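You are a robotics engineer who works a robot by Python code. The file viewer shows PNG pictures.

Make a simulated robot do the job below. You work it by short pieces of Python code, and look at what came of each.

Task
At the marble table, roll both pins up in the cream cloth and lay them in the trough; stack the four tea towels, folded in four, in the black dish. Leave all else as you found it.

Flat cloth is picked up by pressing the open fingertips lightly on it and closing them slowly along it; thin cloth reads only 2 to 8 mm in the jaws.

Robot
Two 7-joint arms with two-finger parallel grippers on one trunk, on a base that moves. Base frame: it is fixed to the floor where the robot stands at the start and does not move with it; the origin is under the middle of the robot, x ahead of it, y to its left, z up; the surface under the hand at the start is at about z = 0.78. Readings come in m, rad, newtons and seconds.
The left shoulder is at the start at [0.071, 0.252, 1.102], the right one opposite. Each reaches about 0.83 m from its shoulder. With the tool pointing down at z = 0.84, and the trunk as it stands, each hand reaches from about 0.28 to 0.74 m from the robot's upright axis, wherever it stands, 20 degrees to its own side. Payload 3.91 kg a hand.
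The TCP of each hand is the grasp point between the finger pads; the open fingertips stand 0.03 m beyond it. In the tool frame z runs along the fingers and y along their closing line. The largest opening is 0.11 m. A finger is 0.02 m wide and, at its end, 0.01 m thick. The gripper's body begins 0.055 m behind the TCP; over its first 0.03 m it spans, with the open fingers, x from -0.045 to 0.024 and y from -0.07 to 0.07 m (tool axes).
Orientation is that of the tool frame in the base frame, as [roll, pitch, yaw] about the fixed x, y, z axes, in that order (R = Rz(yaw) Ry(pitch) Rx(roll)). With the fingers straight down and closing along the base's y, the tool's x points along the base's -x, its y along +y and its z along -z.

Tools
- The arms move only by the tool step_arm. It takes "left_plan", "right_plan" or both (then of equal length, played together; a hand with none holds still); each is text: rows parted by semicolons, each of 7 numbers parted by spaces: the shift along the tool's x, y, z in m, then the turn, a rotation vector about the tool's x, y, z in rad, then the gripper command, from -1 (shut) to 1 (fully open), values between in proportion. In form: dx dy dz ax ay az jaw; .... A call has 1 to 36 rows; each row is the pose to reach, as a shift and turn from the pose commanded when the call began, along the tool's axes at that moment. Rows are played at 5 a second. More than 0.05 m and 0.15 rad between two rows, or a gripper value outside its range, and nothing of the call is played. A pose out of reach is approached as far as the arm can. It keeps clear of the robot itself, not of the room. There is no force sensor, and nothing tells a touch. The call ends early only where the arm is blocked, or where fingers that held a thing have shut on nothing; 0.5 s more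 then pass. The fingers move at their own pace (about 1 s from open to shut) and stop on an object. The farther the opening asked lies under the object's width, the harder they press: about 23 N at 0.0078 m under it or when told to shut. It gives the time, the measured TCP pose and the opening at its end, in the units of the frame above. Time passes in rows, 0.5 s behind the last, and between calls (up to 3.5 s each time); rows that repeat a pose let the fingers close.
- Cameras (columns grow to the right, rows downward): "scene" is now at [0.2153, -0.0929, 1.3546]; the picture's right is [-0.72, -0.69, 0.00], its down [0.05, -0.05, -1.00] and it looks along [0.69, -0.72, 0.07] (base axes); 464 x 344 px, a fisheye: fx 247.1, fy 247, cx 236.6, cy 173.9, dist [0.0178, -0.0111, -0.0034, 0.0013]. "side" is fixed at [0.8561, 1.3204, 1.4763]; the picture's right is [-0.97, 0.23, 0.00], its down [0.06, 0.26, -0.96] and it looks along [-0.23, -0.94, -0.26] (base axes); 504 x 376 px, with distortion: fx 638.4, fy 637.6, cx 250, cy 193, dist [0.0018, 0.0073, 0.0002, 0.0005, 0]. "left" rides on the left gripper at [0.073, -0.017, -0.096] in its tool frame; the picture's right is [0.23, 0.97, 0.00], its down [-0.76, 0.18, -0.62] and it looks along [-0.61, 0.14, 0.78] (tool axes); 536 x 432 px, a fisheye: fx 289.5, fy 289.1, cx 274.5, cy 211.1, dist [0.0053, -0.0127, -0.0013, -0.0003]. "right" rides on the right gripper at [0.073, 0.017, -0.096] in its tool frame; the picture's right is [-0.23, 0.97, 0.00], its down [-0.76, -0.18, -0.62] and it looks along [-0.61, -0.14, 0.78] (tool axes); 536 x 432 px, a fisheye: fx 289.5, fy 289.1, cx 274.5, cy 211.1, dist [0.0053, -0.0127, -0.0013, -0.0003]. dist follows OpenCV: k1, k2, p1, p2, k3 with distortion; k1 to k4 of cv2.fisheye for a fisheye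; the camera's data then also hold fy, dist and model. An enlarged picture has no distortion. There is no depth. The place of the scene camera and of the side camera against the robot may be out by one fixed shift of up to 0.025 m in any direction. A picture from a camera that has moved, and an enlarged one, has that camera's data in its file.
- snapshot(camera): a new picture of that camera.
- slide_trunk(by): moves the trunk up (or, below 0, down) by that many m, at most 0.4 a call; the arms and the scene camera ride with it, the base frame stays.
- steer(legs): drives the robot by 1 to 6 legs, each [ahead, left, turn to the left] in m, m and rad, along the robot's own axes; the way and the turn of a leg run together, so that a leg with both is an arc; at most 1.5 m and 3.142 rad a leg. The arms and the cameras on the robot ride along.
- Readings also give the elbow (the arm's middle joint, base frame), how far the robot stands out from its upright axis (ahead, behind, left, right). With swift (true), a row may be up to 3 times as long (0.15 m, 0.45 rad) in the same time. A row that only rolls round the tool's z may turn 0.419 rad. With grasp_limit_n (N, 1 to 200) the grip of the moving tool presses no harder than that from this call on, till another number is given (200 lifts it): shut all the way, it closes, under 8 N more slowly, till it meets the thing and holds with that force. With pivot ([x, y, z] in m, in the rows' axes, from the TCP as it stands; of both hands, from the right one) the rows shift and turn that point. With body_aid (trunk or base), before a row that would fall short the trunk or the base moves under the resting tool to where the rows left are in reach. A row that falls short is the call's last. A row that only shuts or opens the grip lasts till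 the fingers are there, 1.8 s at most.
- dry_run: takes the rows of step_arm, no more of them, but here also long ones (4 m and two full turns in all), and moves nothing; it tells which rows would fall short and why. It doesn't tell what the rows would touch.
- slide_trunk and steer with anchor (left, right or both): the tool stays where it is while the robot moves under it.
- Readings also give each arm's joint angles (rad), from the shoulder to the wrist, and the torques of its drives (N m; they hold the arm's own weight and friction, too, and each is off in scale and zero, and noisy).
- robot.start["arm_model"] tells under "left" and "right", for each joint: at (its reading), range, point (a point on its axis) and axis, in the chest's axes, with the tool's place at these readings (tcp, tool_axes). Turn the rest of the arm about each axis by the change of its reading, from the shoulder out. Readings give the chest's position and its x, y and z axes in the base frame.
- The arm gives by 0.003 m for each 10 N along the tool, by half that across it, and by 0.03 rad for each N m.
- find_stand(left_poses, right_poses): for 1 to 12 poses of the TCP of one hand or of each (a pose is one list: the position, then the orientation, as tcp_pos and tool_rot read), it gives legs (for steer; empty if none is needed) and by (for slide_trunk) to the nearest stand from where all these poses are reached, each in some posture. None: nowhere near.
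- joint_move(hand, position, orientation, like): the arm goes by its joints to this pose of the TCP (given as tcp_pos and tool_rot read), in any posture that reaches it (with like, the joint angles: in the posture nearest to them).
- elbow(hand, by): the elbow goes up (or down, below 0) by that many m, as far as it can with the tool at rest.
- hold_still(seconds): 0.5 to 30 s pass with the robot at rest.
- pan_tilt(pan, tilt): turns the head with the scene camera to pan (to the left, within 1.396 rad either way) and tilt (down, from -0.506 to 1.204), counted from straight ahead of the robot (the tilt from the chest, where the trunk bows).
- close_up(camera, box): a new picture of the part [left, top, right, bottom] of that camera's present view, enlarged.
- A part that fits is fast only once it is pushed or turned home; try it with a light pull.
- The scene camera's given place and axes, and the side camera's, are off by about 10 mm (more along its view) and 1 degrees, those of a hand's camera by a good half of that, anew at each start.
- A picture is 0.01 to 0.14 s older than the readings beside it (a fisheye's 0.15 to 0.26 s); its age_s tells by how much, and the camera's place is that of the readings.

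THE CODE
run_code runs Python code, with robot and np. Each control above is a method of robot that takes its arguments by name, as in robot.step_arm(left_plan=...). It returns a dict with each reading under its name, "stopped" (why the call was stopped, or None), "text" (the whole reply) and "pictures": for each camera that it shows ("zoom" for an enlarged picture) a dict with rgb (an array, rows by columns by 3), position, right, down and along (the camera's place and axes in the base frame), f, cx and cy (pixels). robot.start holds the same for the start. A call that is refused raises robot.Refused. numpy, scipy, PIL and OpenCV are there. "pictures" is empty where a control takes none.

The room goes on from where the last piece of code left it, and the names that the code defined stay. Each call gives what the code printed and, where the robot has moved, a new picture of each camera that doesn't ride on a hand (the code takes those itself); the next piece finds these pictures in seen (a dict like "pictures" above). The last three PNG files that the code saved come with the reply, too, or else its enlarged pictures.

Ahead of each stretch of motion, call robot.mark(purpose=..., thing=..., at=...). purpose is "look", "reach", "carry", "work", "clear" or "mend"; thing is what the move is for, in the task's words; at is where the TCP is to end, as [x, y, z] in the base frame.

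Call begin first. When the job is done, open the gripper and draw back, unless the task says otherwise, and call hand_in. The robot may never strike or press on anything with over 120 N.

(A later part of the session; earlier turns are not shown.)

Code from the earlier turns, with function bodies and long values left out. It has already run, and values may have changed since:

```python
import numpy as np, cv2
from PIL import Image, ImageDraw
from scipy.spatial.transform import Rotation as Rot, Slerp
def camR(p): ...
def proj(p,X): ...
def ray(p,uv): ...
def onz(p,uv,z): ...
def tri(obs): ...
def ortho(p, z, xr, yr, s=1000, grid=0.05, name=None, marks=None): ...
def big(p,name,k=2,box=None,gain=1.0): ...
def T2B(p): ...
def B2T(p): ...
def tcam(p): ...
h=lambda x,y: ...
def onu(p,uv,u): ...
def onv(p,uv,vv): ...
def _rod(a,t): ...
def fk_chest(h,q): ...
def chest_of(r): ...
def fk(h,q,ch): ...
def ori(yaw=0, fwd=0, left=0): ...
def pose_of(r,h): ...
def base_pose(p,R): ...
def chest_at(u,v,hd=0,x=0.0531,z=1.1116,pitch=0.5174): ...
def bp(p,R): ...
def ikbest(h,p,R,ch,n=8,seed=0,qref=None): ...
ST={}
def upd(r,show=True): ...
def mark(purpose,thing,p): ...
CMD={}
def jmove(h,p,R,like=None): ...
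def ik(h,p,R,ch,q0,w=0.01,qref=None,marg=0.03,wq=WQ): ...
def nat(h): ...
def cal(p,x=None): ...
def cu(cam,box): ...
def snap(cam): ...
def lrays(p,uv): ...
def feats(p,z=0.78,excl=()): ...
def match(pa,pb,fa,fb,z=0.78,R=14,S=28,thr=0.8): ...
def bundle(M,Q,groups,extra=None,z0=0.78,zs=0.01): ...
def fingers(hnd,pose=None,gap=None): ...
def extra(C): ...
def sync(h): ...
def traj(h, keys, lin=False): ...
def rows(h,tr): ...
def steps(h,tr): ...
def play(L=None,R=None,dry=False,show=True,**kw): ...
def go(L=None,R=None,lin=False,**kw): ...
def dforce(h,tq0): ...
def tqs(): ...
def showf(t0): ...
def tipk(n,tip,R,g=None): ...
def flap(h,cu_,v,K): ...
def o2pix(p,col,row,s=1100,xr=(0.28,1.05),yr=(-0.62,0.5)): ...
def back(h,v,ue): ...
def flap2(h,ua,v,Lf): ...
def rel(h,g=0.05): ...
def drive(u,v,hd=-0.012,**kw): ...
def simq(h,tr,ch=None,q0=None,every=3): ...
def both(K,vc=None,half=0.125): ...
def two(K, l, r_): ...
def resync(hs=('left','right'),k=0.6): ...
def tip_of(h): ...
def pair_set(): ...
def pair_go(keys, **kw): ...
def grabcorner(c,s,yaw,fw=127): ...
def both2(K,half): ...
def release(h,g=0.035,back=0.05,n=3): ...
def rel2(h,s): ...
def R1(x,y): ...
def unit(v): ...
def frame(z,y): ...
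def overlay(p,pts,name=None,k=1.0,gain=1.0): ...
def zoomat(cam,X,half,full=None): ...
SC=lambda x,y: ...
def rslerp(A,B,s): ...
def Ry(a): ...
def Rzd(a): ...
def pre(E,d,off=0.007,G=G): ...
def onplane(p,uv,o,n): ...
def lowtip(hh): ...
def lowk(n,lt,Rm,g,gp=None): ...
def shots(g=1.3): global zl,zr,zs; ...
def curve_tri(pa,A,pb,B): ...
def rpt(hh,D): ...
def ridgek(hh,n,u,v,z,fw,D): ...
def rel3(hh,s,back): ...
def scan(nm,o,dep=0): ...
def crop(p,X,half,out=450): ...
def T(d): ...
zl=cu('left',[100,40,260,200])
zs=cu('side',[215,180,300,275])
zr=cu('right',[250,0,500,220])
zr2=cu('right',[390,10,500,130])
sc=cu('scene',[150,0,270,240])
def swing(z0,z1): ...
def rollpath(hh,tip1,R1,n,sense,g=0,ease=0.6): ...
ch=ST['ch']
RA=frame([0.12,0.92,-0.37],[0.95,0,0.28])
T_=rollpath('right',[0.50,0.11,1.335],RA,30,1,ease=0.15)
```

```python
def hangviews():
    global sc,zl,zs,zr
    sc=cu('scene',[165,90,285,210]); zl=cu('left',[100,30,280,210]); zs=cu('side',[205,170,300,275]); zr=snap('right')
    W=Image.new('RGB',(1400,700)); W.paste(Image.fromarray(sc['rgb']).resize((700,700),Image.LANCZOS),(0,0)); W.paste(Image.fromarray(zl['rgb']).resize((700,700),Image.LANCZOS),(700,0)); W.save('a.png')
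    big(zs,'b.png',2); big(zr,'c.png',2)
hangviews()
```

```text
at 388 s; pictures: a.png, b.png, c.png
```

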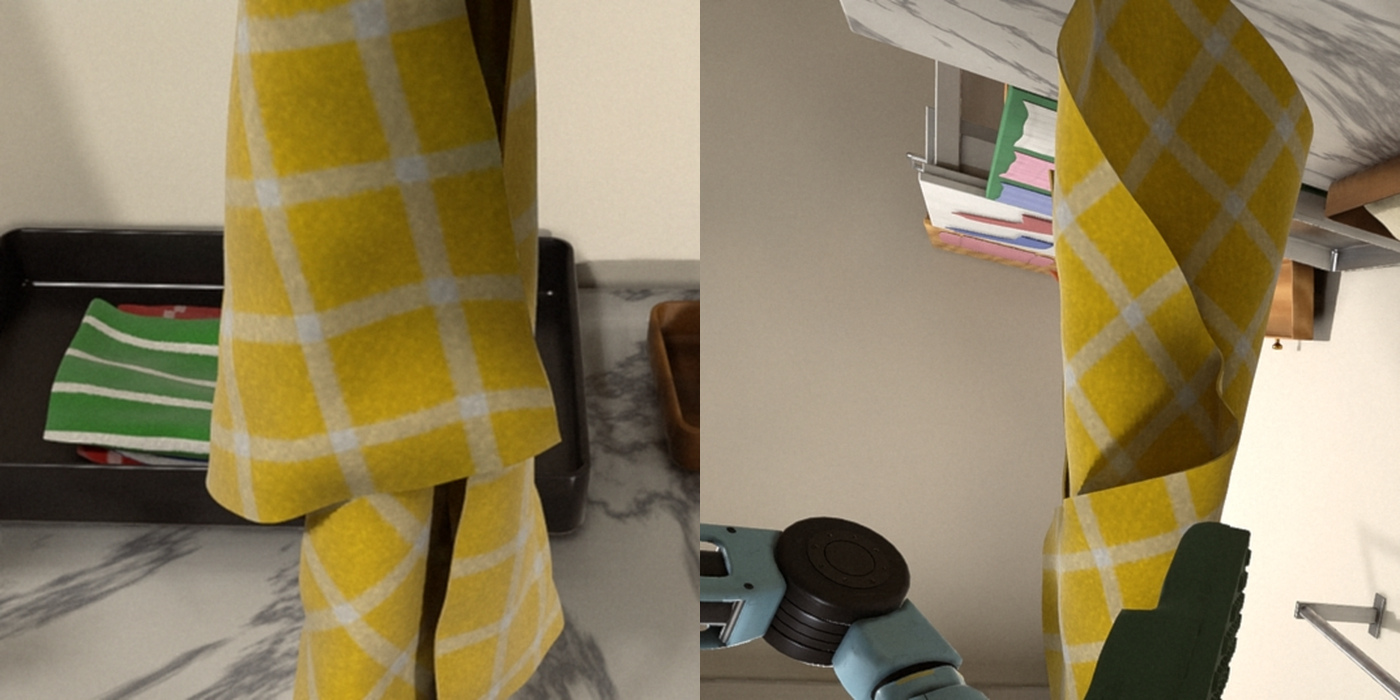

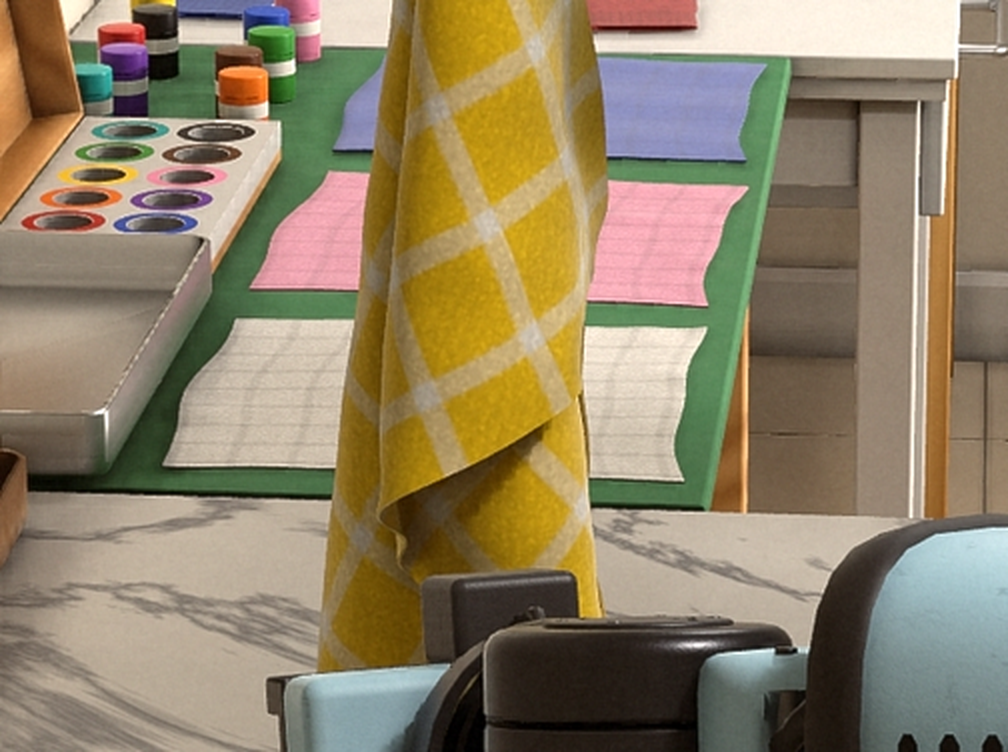

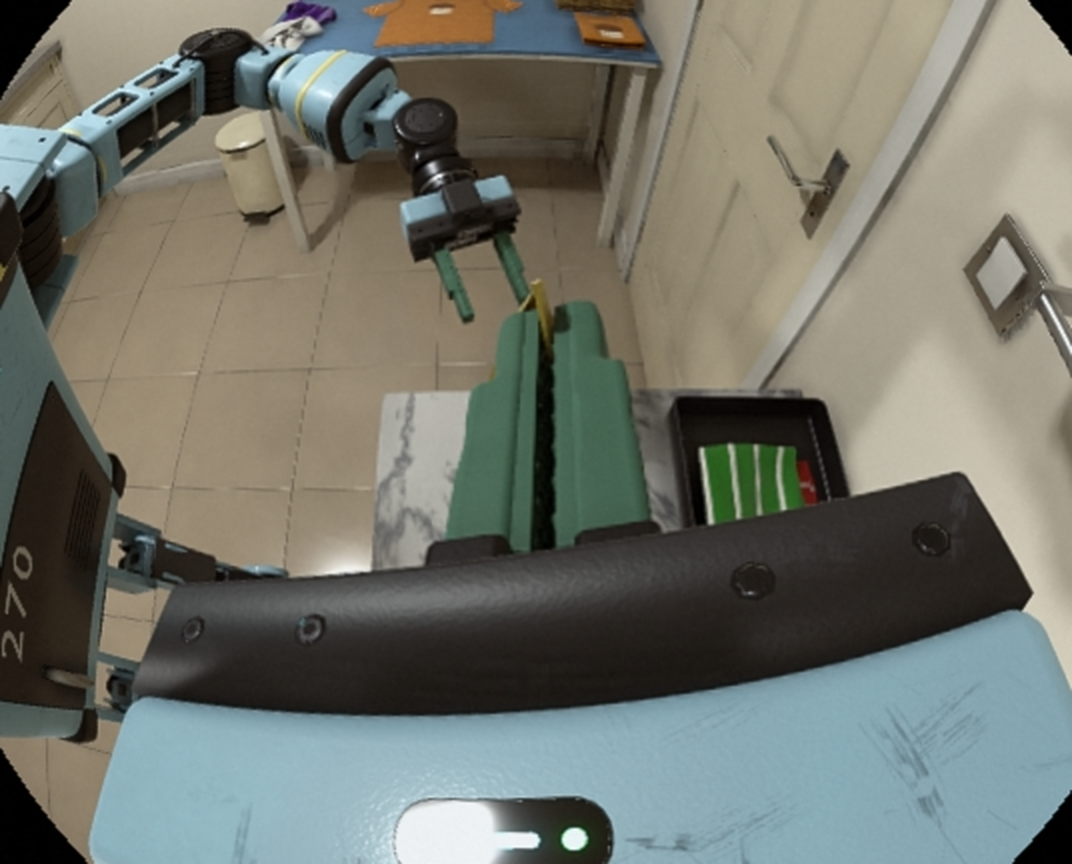

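```python
ks=464/700
for a,z in [((560,440),1.072),((485,475),1.068),((355,497),1.058),((260,521),1.048)]: print(onz(cal(sc),np.array(a)*ks,z))
for X,e,i in curve_tri(sc,np.array([(355,497),(260,521),(207,485)])*ks,zs,(np.array([(600,370),(582,393),(520,435),(450,472),(385,508)])+[10,-12])/2): print(X,e,i)
print(tri([(cal(sc),np.array([240,445])*ks),(cal(zs),(np.array([530,335])+[10,-12])/2)]))
def yawpath(hh,tip1,ang,n,g=0,ease=0.5):
    p0,R0=CMD[hh]; t0_=p0+0.03*R0[:,2]; out=[]
    for i in range(1,n+1):
        s=i/n; s=(1-ease)*s+ease*(3*s*s-2*s**3); Ri=Rzd(ang*s)@R0
        out.append((t0_*(1-s)+np.array(tip1)*s-0.03*Ri[:,2],Ri,g))
    return out
for tip,ang in [([0.62,0.02,1.335],-110),([0.62,-0.03,1.335],-125)]:
    T_=yawpath('right',tip,ang,18); print(steps('right',T_)); simq('right',T_)
```

```text
[0.477 0.064 1.072]
[0.466 0.087 1.068]
[0.467 0.127 1.058]
[0.467 0.157 1.048]
[0.497 0.129 1.028] 0.0 118
[0.464 0.156 1.055] 0.003 47
[0.476 0.174 1.055] 0.0 77
(array([0.48 , 0.161, 1.074]), [0.0041, 0.0041])
(np.float64(0.008), 0.133)
right 2 [ 1.99  0.65 -1.    1.73  1.84 -0.98  2.76] e 0.0 0.0 elb [ 0.31 -0.31  1.24] wr [ 0.44 -0.09  1.42]
right 5 [ 2.91  0.64 -2.2   1.86  2.18 -0.27  2.97] e 0.0 0.0 elb [ 0.2  -0.3   1.43] wr [ 0.4  -0.07  1.42]
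right 8 [ 2.94  0.54 -2.3   1.72  2.31 -0.31  2.97] e 0.025 0.27 elb [ 0.2  -0.28  1.44] wr [ 0.43 -0.07  1.43]
right 11 [ 2.94  0.35 -2.45  1.51  2.52 -0.36  2.97] e 0.059 0.49 elb [ 0.22 -0.22  1.46] wr [ 0.48 -0.06  1.44]
right 14 [ 2.94  0.18 -2.54  1.24  2.63 -0.63  2.97] e 0.067 0.71 elb [ 0.23 -0.17  1.47] wr [ 0.51 -0.04  1.48]
right 17 [ 2.53 -0.32 -2.54  0.06  2.22 -1.52  2.97] e 0.087 0.71 elb [ 0.3  -0.01  1.36] wr [0.54 0.08 1.54]
(np.float64(0.01), 0.151)
right 2 [ 1.99  0.67 -1.01  1.75  1.81 -0.97  2.8 ] e 0.0 0.0 elb [ 0.31 -0.31  1.24] wr [ 0.44 -0.1   1.42]
right 5 [ 2.94  0.66 -2.23  1.87  2.19 -0.29  2.97] e 0.004 0.05 elb [ 0.19 -0.31  1.43] wr [ 0.4  -0.08  1.42]
right 8 [ 2.94  0.58 -2.3   1.71  2.3  -0.37  2.97] e 0.034 0.36 elb [ 0.2  -0.29  1.44] wr [ 0.44 -0.09  1.43]
right 11 [ 2.94  0.29 -2.53  1.38  2.59 -0.48  2.97] e 0.08 0.58 elb [ 0.22 -0.2   1.47] wr [ 0.5  -0.07  1.45]
right 14 [ 2.94  0.18 -2.54  1.1   2.52 -0.88  2.97] e 0.076 0.87 elb [ 0.23 -0.17  1.47] wr [ 0.51 -0.05  1.52]
right 17 [ 2.52 -0.29 -2.54  0.06  2.04 -1.62  2.97] e 0.084 0.82 elb [ 0.31 -0.02  1.36] wr [0.55 0.06 1.54]
at 388 s; pictures: none, as the robot has not moved
```

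```python
for z_,y_ in [([0.22,0.3,-0.93],[0.95,0,0.28]),([0.3,0.25,-0.92],[0.9,0.25,0.3]),([0.1,0.35,-0.93],[1,0.1,0.1])]:
    RB=frame(z_,y_); T_=rollpath('right',[0.51,0.11,1.325],RB,9,0,ease=0.5); print(steps('right',T_),'x',RB[:,0]); simq('right',T_)
```

```text
roll deg 1.0953390646884191 swing deg 49.74583631562447
(np.float64(0.003), 0.12) x [-0.085  0.954  0.288]
right 2 [ 2.11  0.51 -1.03  1.51  1.97 -1.29  2.56] e 0.0 0.0 elb [ 0.33 -0.27  1.28] wr [ 0.47 -0.06  1.46]
right 5 [ 2.3   0.37 -1.18  1.34  1.9  -1.55  2.61] e 0.0 0.0 elb [ 0.33 -0.22  1.33] wr [ 0.46 -0.01  1.51]
right 8 [ 2.4   0.24 -1.28  1.19  1.86 -1.72  2.61] e 0.0 0.0 elb [ 0.32 -0.18  1.37] wr [0.46 0.04 1.53]
roll deg -15.893035261749029 swing deg 52.59589567924368
(np.float64(0.003), 0.133) x [-0.312  0.938  0.153]
right 2 [ 2.11  0.52 -1.03  1.53  1.94 -1.28  2.51] e 0.0 0.0 elb [ 0.33 -0.27  1.28] wr [ 0.46 -0.06  1.46]
right 5 [ 2.31  0.38 -1.18  1.39  1.84 -1.54  2.47] e 0.0 0.0 elb [ 0.32 -0.22  1.34] wr [ 0.45 -0.    1.51]
right 8 [ 2.41  0.24 -1.29  1.26  1.78 -1.72  2.4 ] e 0.0 0.0 elb [ 0.32 -0.18  1.37] wr [0.44 0.05 1.53]
roll deg 2.3278899783689644 swing deg 47.174684132502556
(np.float64(0.003), 0.114) x [-0.127  0.933  0.337]
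right 2 [ 2.09  0.5  -1.02  1.47  2.01 -1.31  2.53] e 0.0 0.0 elb [ 0.33 -0.26  1.27] wr [ 0.48 -0.07  1.46]
right 5 [ 2.27  0.35 -1.15  1.26  1.97 -1.59  2.54] e 0.0 0.0 elb [ 0.33 -0.21  1.33] wr [ 0.48 -0.01  1.51]
right 8 [ 2.38  0.21 -1.25  1.07  1.93 -1.78  2.5 ] e 0.0 0.0 elb [ 0.33 -0.17  1.36] wr [0.49 0.03 1.53]
at 388 s; pictures: none, as the robot has not moved
```

```python
RB=frame([0.2,0.27,-0.94],[0.95,-0.05,0.25]); T_=rollpath('right',[0.51,0.11,1.345],RB,8,0,ease=0.4); print(steps('right',T_))
mark('work','yellow tea towel',T_[-1][0])
play(None,T_)
```

```text
roll deg 5.018363271547827 swing deg 51.537380276441375
(np.float64(0.005), 0.134)
t 390.5 stopped: None base [-0.008  0.13  -0.009] chest [0.019 0.13  1.208] pitch 0.338
  left [0.4893, 0.406, 1.0394] z [ 0.336 -0.89  -0.307] y [0.938 0.347 0.02 ] gap 0.0468 q [ 1.48  1.32 -1.38  1.81  2.72 -0.69 -1.51] elb [0.148 0.696 1.16 ]
  right [0.5042, 0.1038, 1.3724] z [ 0.199  0.269 -0.942] y [ 0.98  -0.037  0.197] gap 0.0021 q [ 2.44  0.17 -1.27  1.06  1.86 -1.8   2.62] elb [ 0.317 -0.154  1.378]
   right err mm [ 0.2  2.  -0.8] rot [-0.001  0.002 -0.002] tq [17.42  2.42  6.39 -1.6  -0.08  0.49  0.04]
at 391 s; pictures: scene, side
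```

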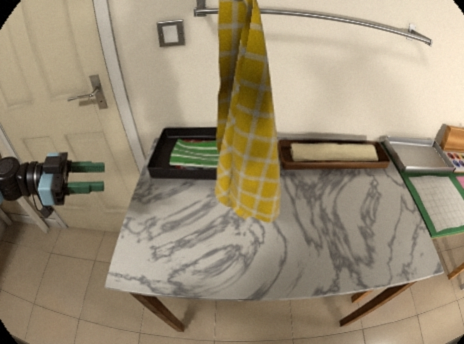

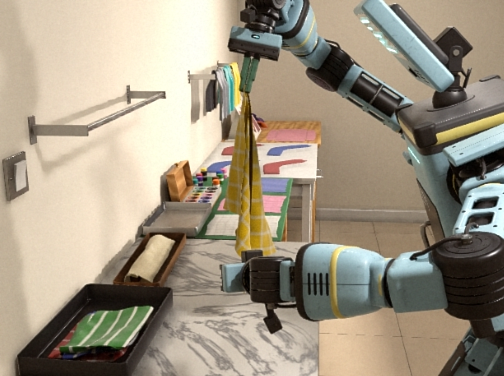

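```python
hangviews()
```

```text
at 392 s; pictures: a.png, b.png, c.png
```

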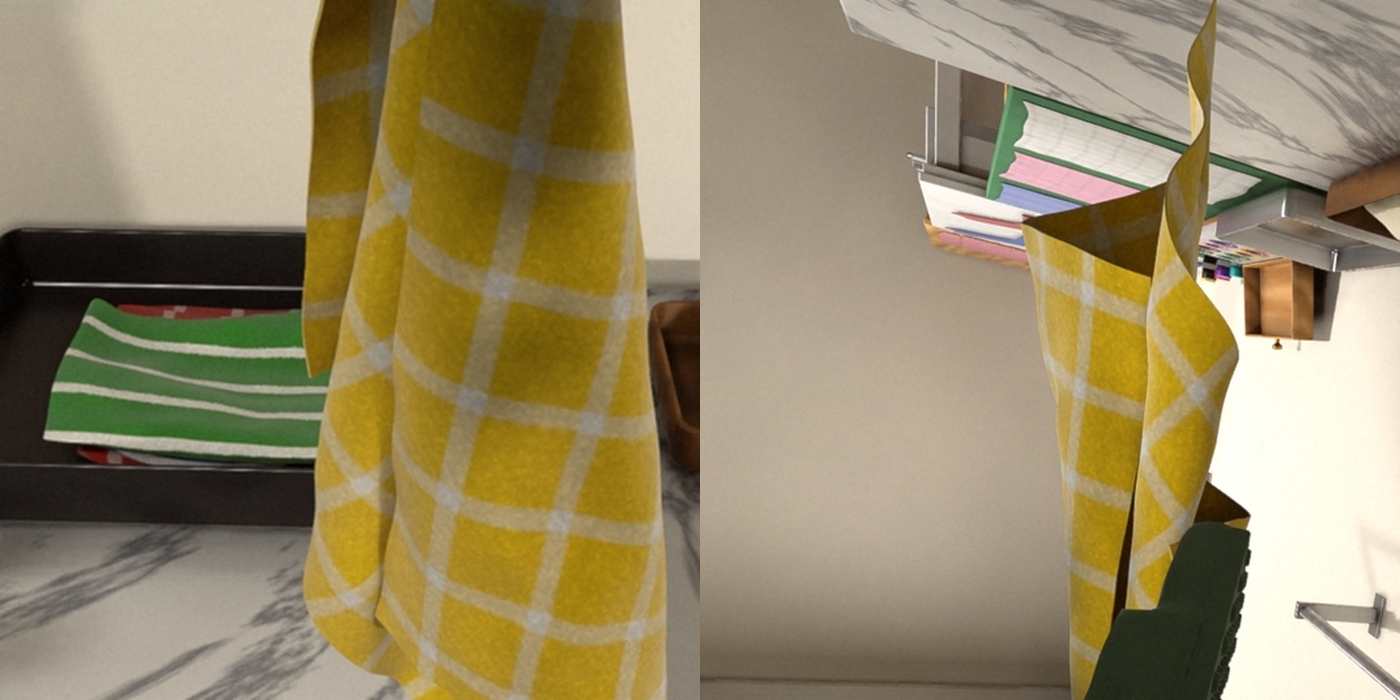

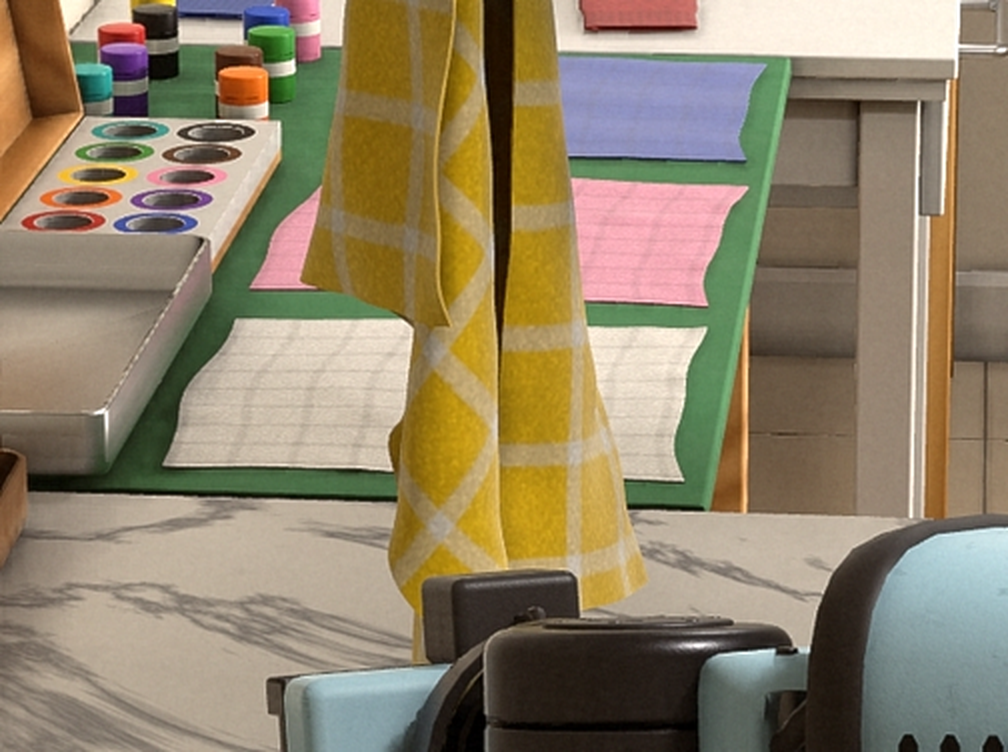

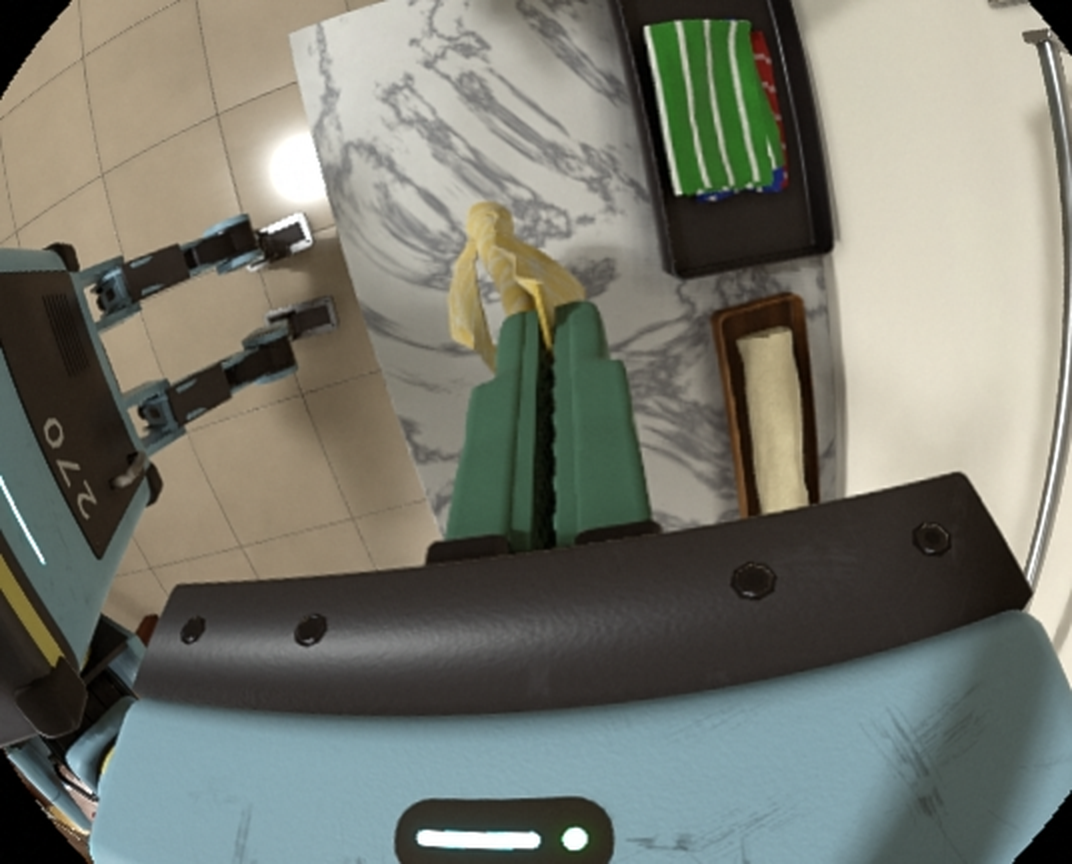

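```python
sc0,zs0=sc,zs
sc=cu('scene',[195,105,255,175]); zs=cu('side',[215,170,275,230]); zl=cu('left',[190,120,270,200])
W=Image.new('RGB',(1400,700)); W.paste(Image.fromarray(sc['rgb']).resize((700,700),Image.LANCZOS),(0,0)); W.paste(Image.fromarray(zl['rgb']).resize((700,700),Image.LANCZOS),(700,0)); W.save('a.png'); big(zs,'b.png',2)
zr=cu('right',[210,85,310,200]); big(zr,'c.png',1.7)
X,e=tri([(cal(sc0),np.array([310,377])*ks),(cal(zs0),(np.array([448,325])+[8,-10])/2)]); print(X,e,proj(cal(sc),X)/ks,proj(cal(zs),X)*2)
P,Rm=ST['right']; print(tip_of('right'))
```

```text
[0.51  0.142 1.072] [0.0013, 0.0013] [274.234 477.542] [518.572 556.777]
[0.51  0.11  1.345]
at 393 s; pictures: a.png, b.png, c.png
```

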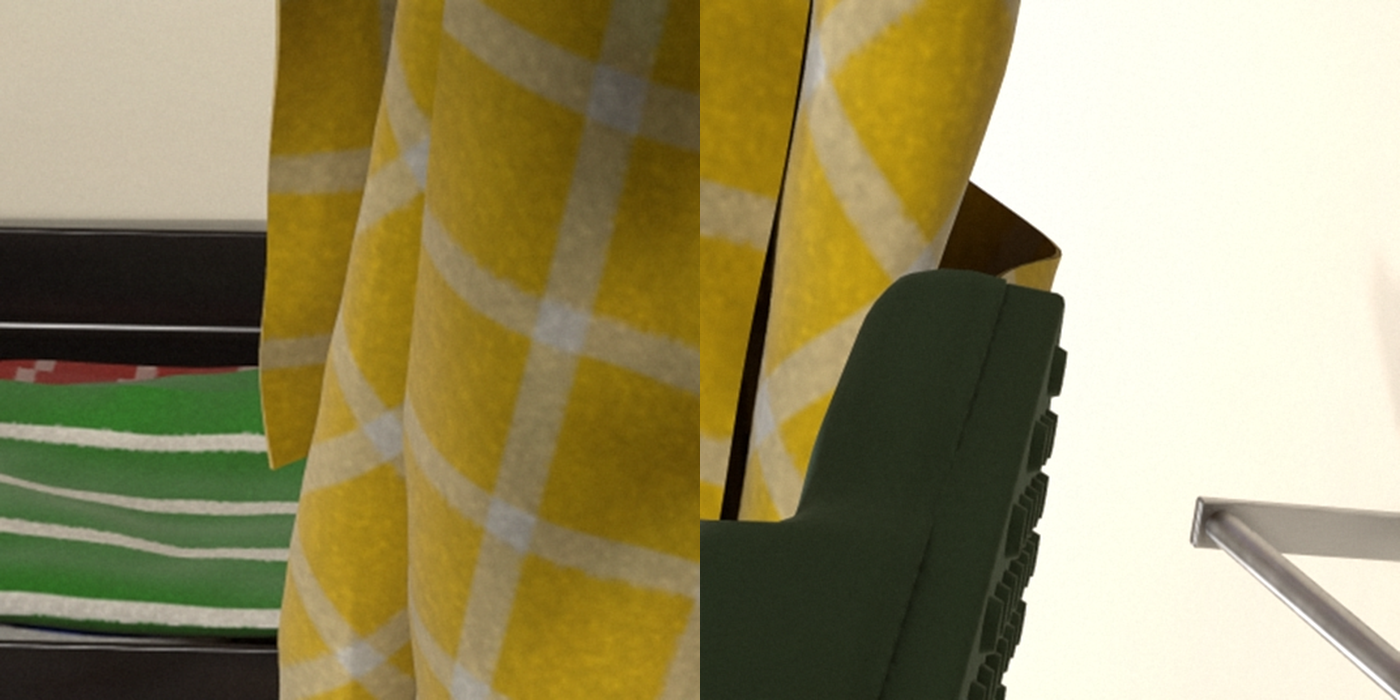

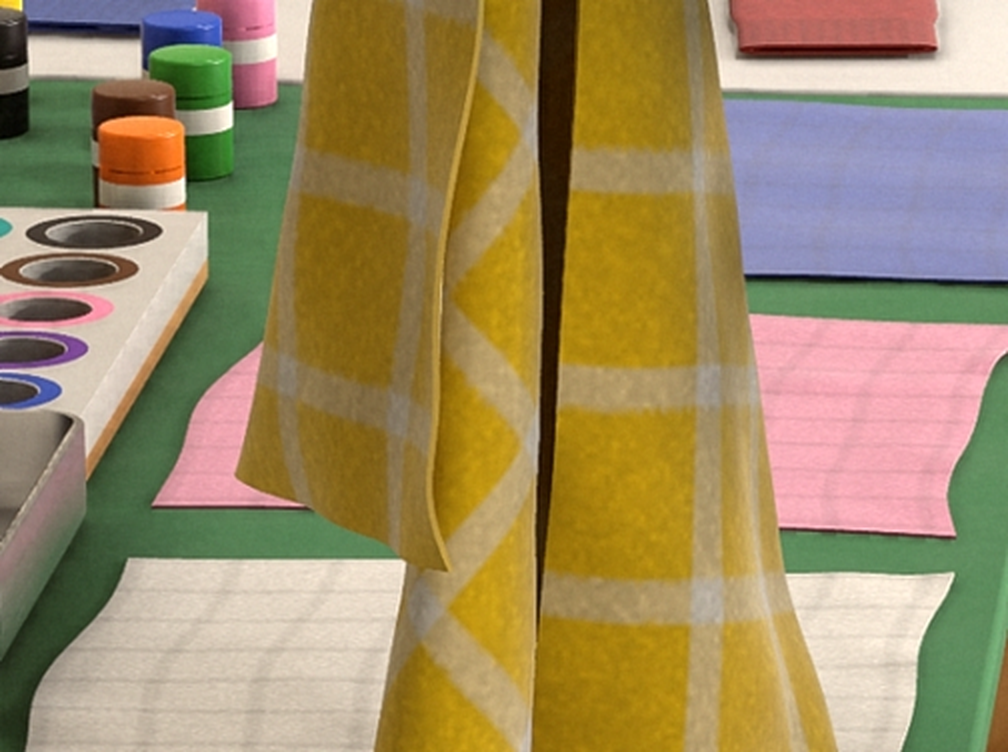

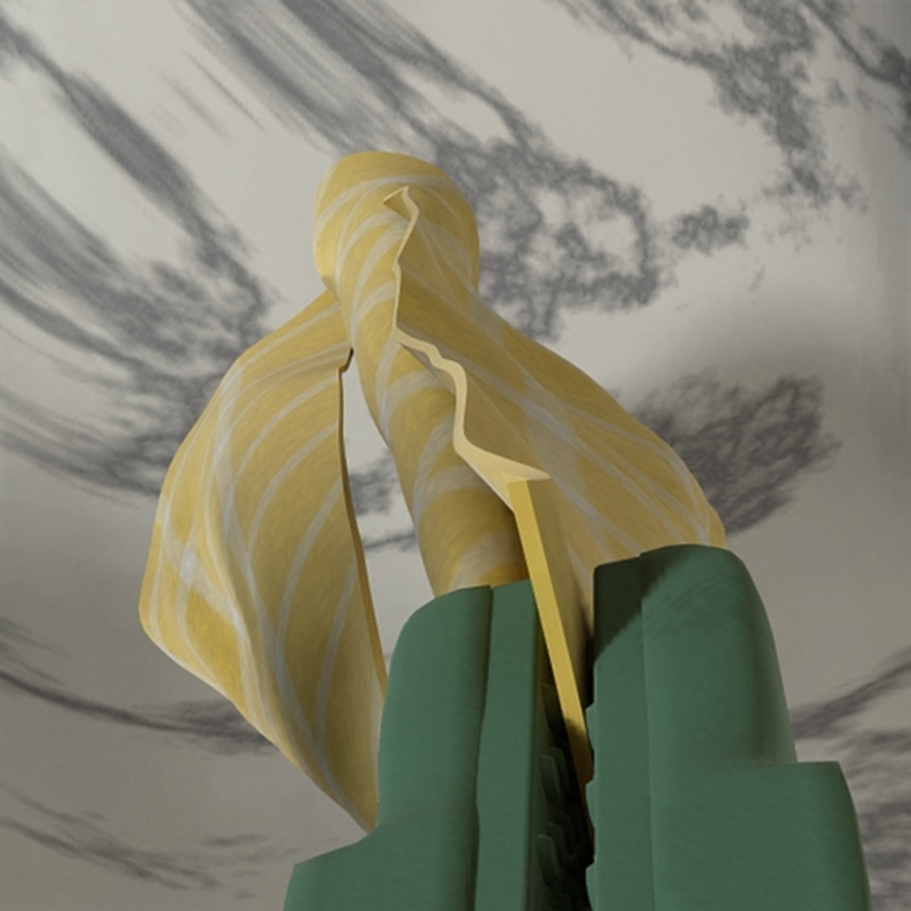

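```python
sc1=sc; sc=cu('scene',[195,105,255,175]); print('moved',np.abs(sc['rgb'].astype(float)-sc1['rgb']).mean())
c_=np.array([273,467])*ks
print('corner s+r',tri([(cal(sc),c_),(cal(zr),np.array([388,200])/1.7)]))
print('corner s+side',tri([(cal(sc),c_),(cal(zs),np.array([447,570])/2)]))
print('edge stripe s+side',tri([(cal(sc),np.array([261,352])*ks),(cal(zs),np.array([432,425])/2)]))
print('edge stripe2 s+side',tri([(cal(sc),np.array([270,175])*ks),(cal(zs),np.array([445,212])/2)]))
print('mid fold cross',tri([(cal(sc),np.array([385,430])*ks),(cal(zs),np.array([532,450])/2)]))
print('mid fold cross',tri([(cal(sc),np.array([415,160])*ks),(cal(zs),np.array([530,125])/2)]))
print('mid fold cross L',tri([(cal(zl),np.array([762-700,415])*536/700),(cal(zs),np.array([532,450])/2)]))
print('mid fold cross2 L',tri([(cal(zl),np.array([925-700,270])*536/700),(cal(zs),np.array([425,615])/2)]))
print('flap far',tri([(cal(zl),np.array([1060-700,252])*536/700),(cal(zs),np.array([237,477])/2)]))
for u in (0.515,0.505):
  for a in [(325,385),(355,280),(305,480)]: print('sil',onplane(sc,np.array(a)*ks,np.array([u,0,0]),np.array([1.,0,0])))
```

```text
moved 1.677165390903686
corner s+r (array([0.517, 0.143, 1.069]), [0.0002, 0.0002])
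corner s+side (array([0.522, 0.143, 1.068]), [0.0021, 0.0021])
edge stripe s+side (array([0.524, 0.143, 1.094]), [0.0031, 0.0031])
edge stripe2 s+side (array([0.522, 0.139, 1.133]), [0.0031, 0.0031])
mid fold cross (array([0.509, 0.121, 1.085]), [0.001, 0.001])
mid fold cross (array([0.509, 0.114, 1.143]), [0.0027, 0.0027])
mid fold cross L (array([0.507, 0.132, 1.089]), [0.0012, 0.0012])
mid fold cross2 L (array([0.526, 0.145, 1.062]), [0.0006, 0.0006])
flap far (array([0.568, 0.078, 1.067]), [0.0012, 0.0012])
sil [0.515 0.132 1.089]
sil [0.515 0.126 1.112]
sil [0.515 0.137 1.067]
sil [0.505 0.131 1.097]
sil [0.505 0.125 1.119]
sil [0.505 0.136 1.076]
at 393 s; pictures: 598_zoom.png
```

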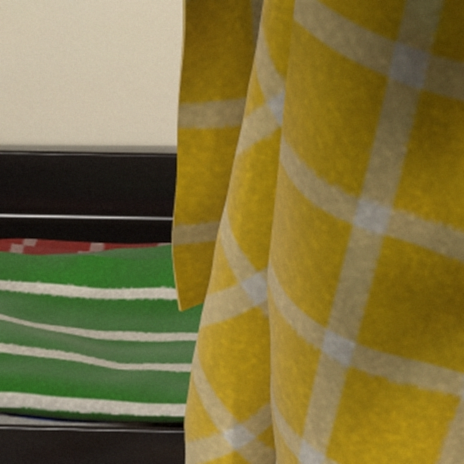

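```python
E=np.array([0.5205,0.143,1.087]); zf=unit([0.47,-0.88,0.05]); RLg=frame(zf,[1,0.5,0]); yf=RLg[:,1]
def neark(n,d,off,g,gp=None): return (n,E+zf*(d-0.03)+yf*((g if gp is None else gp)/2-off),RLg,g)
L=[neark(5,-0.06,0.004,0.034),neark(3,-0.010,0.004,0.034)]
go(L,None,dry=True); simq('left',traj('left',L),every=2)
```

```text
8 rows {'left': (np.float64(0.048), 0.12)}
every row is in reach
left 1 [ 1.26  1.19 -1.17  1.98  2.83 -0.37 -1.6 ] e 0.0 0.0 elb [0.17 0.68 1.12] wr [0.41 0.49 1.08]
left 3 [ 1.16  1.03 -1.07  2.05  2.83 -0.15 -1.65] e 0.0 0.0 elb [0.2  0.65 1.08] wr [0.4  0.42 1.07]
left 5 [ 1.24  0.92 -1.16  2.05  2.81 -0.04 -1.65] e 0.0 0.0 elb [0.23 0.63 1.07] wr [0.4  0.38 1.07]
left 7 [ 1.31  0.83 -1.22  1.97  2.81 -0.01 -1.64] e 0.0 0.0 elb [0.25 0.61 1.07] wr [0.42 0.35 1.08]
at 393 s; pictures: scene, side
```

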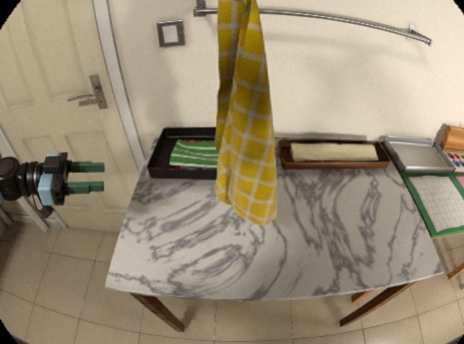

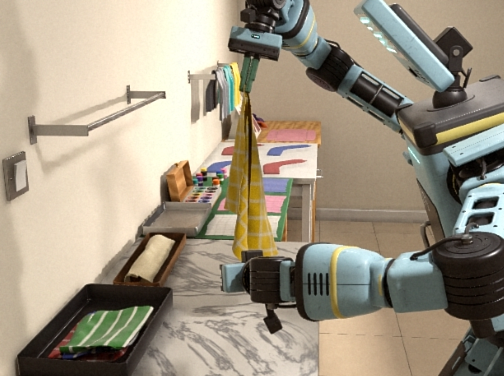

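```python
zf=unit([0.24,-0.97,-0.03]); RLg=frame(zf,[1,0.25,0]); yf=RLg[:,1]
resync(('left',))
L=[neark(5,-0.06,0.004,0.034),neark(3,-0.010,0.004,0.034)]
simq('left',traj('left',L),every=2)
mark('reach','yellow tea towel',L[-1][1])
go(L,None)
def grabviews():
    global sc,zl,zr
    sc=cu('scene',[185,105,255,175]); zl=cu('left',[180,100,360,280]); zr=cu('right',[210,60,310,180])
    Image.fromarray(zl['rgb']).resize((900,900),Image.LANCZOS).save('a.png'); big(sc,'b.png',1.7); big(zr,'c.png',1.7)
grabviews()
```

```text
left 1 [ 1.45  1.16 -1.31  1.85  2.82 -0.59 -1.55] e 0.0 0.0 elb [0.19 0.67 1.14] wr [0.44 0.5  1.1 ]
left 3 [ 1.42  1.   -1.26  1.84  2.83 -0.51 -1.56] e 0.0 0.0 elb [0.23 0.64 1.11] wr [0.46 0.44 1.1 ]
left 5 [ 1.46  0.89 -1.29  1.81  2.81 -0.43 -1.53] e 0.0 0.0 elb [0.26 0.62 1.11] wr [0.47 0.4  1.1 ]
left 7 [ 1.49  0.81 -1.33  1.78  2.79 -0.39 -1.52] e 0.0 0.0 elb [0.27 0.6  1.1 ] wr [0.48 0.37 1.09]
t 395.6 stopped: None base [-0.008  0.13  -0.009] chest [0.018 0.131 1.208] pitch 0.336
  left [0.5238, 0.1856, 1.0887] z [ 0.236 -0.971 -0.025] y [ 0.972  0.236 -0.003] gap 0.0335 q [ 1.27  0.75 -1.03  1.77  2.36 -0.48 -1.19] elb [0.262 0.587 1.059]
  right [0.5041, 0.1038, 1.3727] z [ 0.201  0.271 -0.941] y [ 0.979 -0.036  0.198] gap 0.0021 q [ 2.44  0.18 -1.27  1.07  1.86 -1.8   2.62] elb [ 0.316 -0.155  1.378]
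   left err mm [0.3 0.6 0.5] rot [-0.006  0.002 -0.004] tq [18.02  3.34  5.73  6.41  0.59  0.21  0.06]
at 396 s; pictures: scene, side, a.png, b.png, c.png
```

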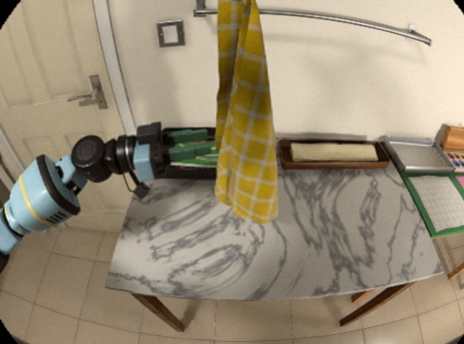

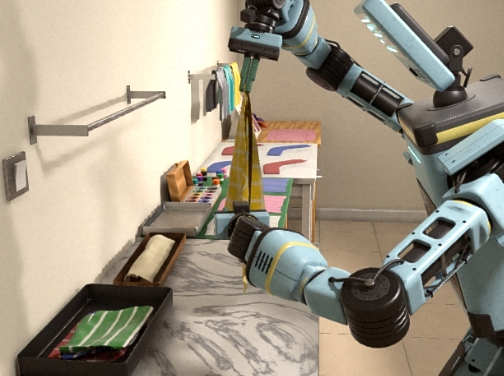

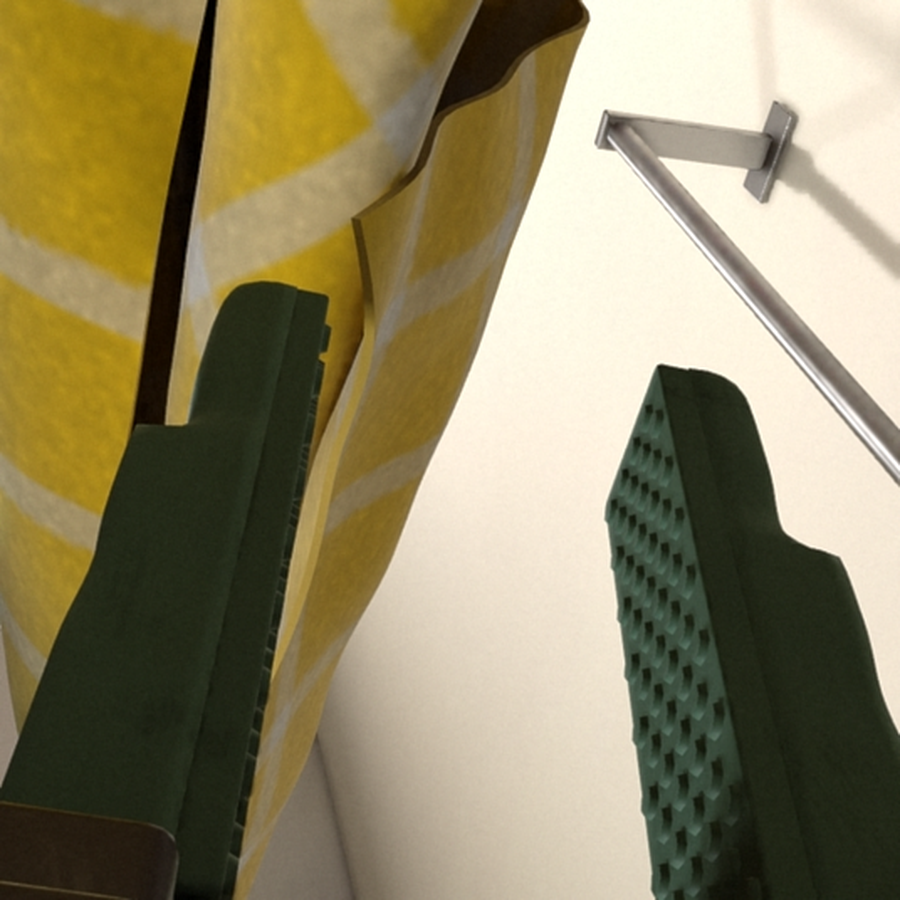

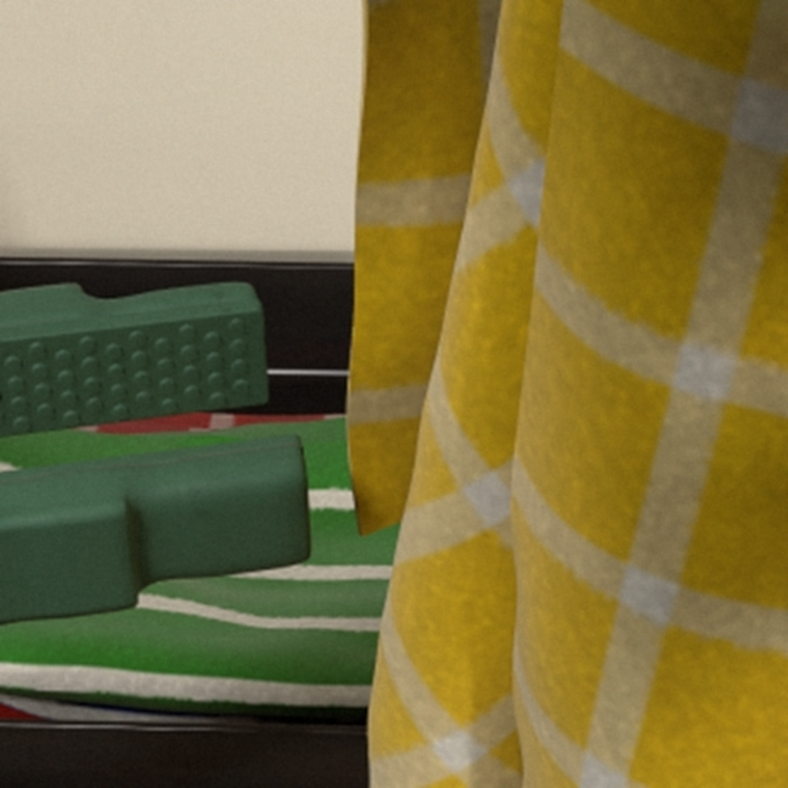

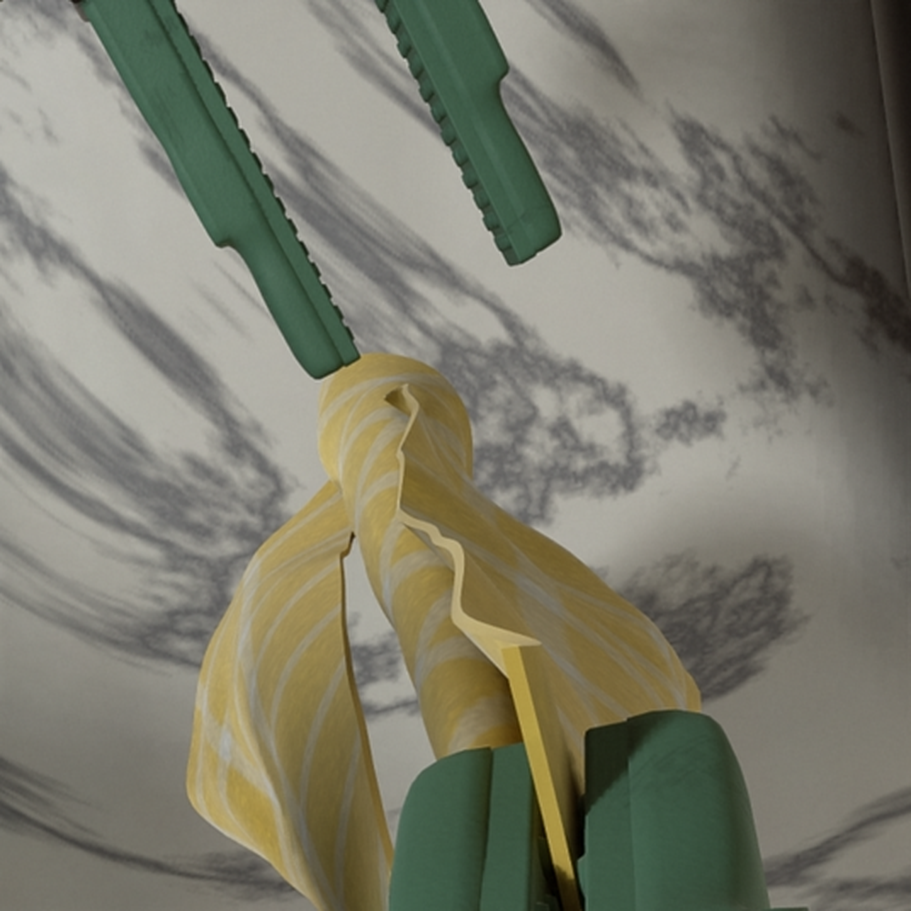

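```python
L=[neark(3,0.023,0.004,0.034)]
go(L,None); grabviews()
```

```text
t 397.1 stopped: None base [-0.008  0.13  -0.009] chest [0.018 0.131 1.209] pitch 0.335
  left [0.5318, 0.1544, 1.0882] z [ 0.237 -0.971 -0.024] y [ 0.971  0.237 -0.004] gap 0.0335 q [ 1.32  0.68 -1.1   1.73  2.35 -0.44 -1.18] elb [0.281 0.567 1.062]
  right [0.5041, 0.1036, 1.3727] z [ 0.201  0.271 -0.941] y [ 0.979 -0.036  0.198] gap 0.0021 q [ 2.44  0.18 -1.27  1.07  1.86 -1.8   2.62] elb [ 0.316 -0.155  1.378]
   left err mm [0.4 1.5 1. ] rot [-0.006  0.003 -0.003] tq [18.34  1.43  6.    5.7   0.57  0.11 -0.01]
at 398 s; pictures: scene, side, a.png, b.png, c.png
```

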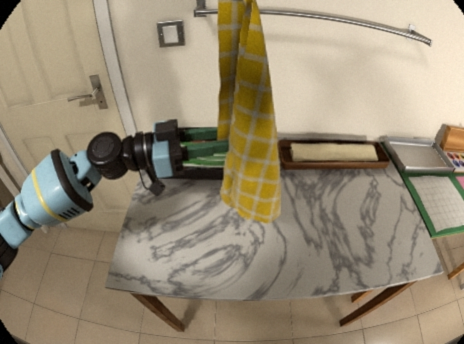

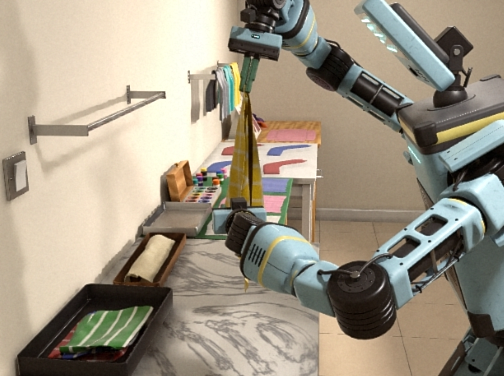

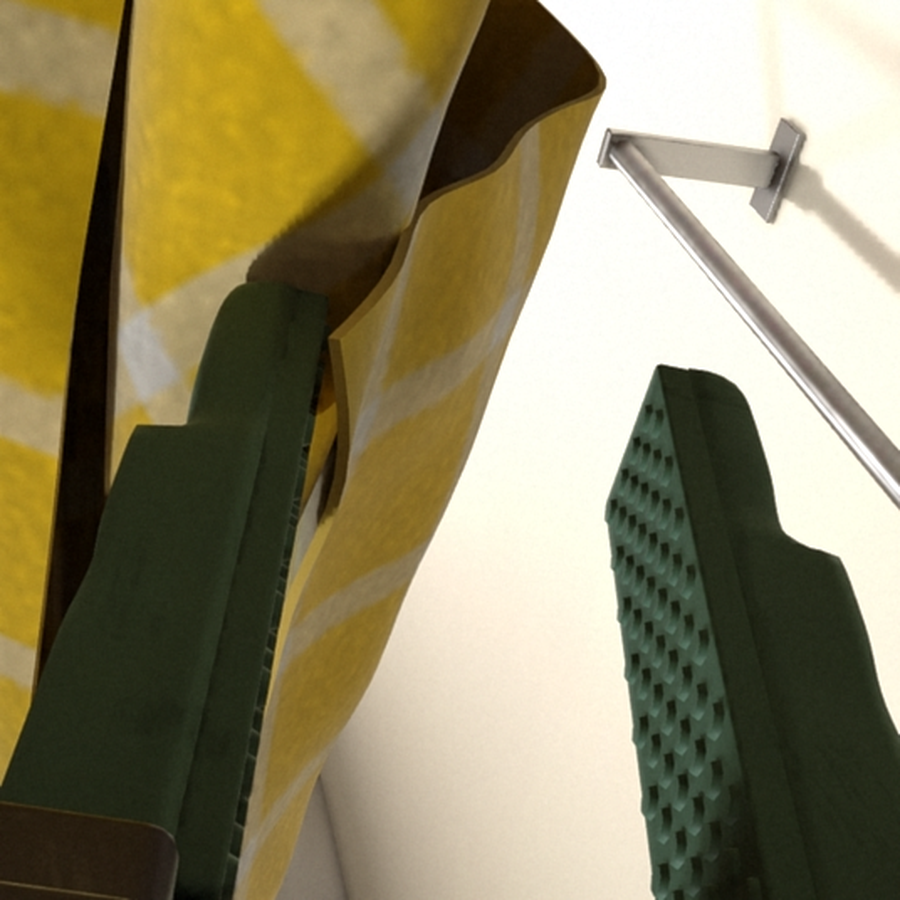

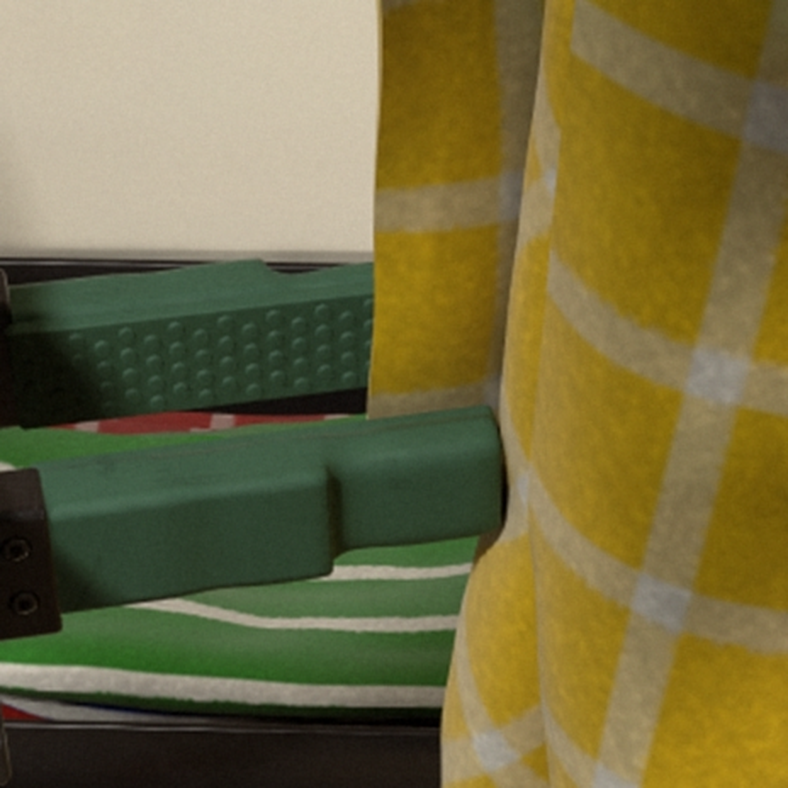

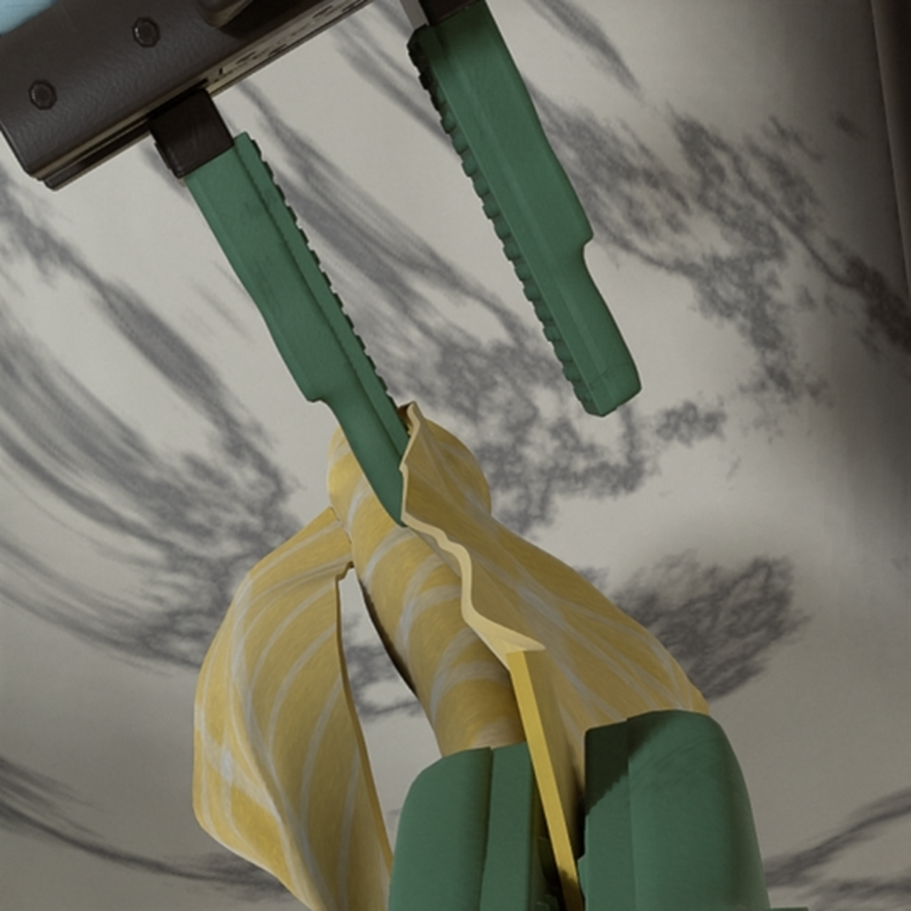

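```python
L=[neark(1,0.0215,0.004,0.022,0.025),neark(1,0.021,0.004,0.011,0.015),neark(1,0.021,0.004,0.0,0.005),neark(1,0.021,0.004,0.0,0.003)]
go(L,None,lin=True); grabviews()
```

```text
t 399.1 stopped: None base [-0.008  0.13  -0.009] chest [0.018 0.131 1.209] pitch 0.335
  left [0.5166, 0.1527, 1.0877] z [ 0.238 -0.971 -0.024] y [ 0.971  0.238 -0.004] gap 0.0021 q [ 1.32  0.7  -1.12  1.79  2.32 -0.39 -1.14] elb [0.276 0.574 1.063]
  right [0.5042, 0.1036, 1.3726] z [ 0.201  0.271 -0.941] y [ 0.979 -0.036  0.198] gap 0.0021 q [ 2.44  0.18 -1.27  1.07  1.86 -1.8   2.62] elb [ 0.316 -0.155  1.378]
   left err mm [0.7 1.6 0.4] rot [-0.006  0.003 -0.002] tq [17.8   2.26  5.77  6.09  0.45  0.21 -0.01]
at 400 s; pictures: scene, side, a.png, b.png, c.png
```

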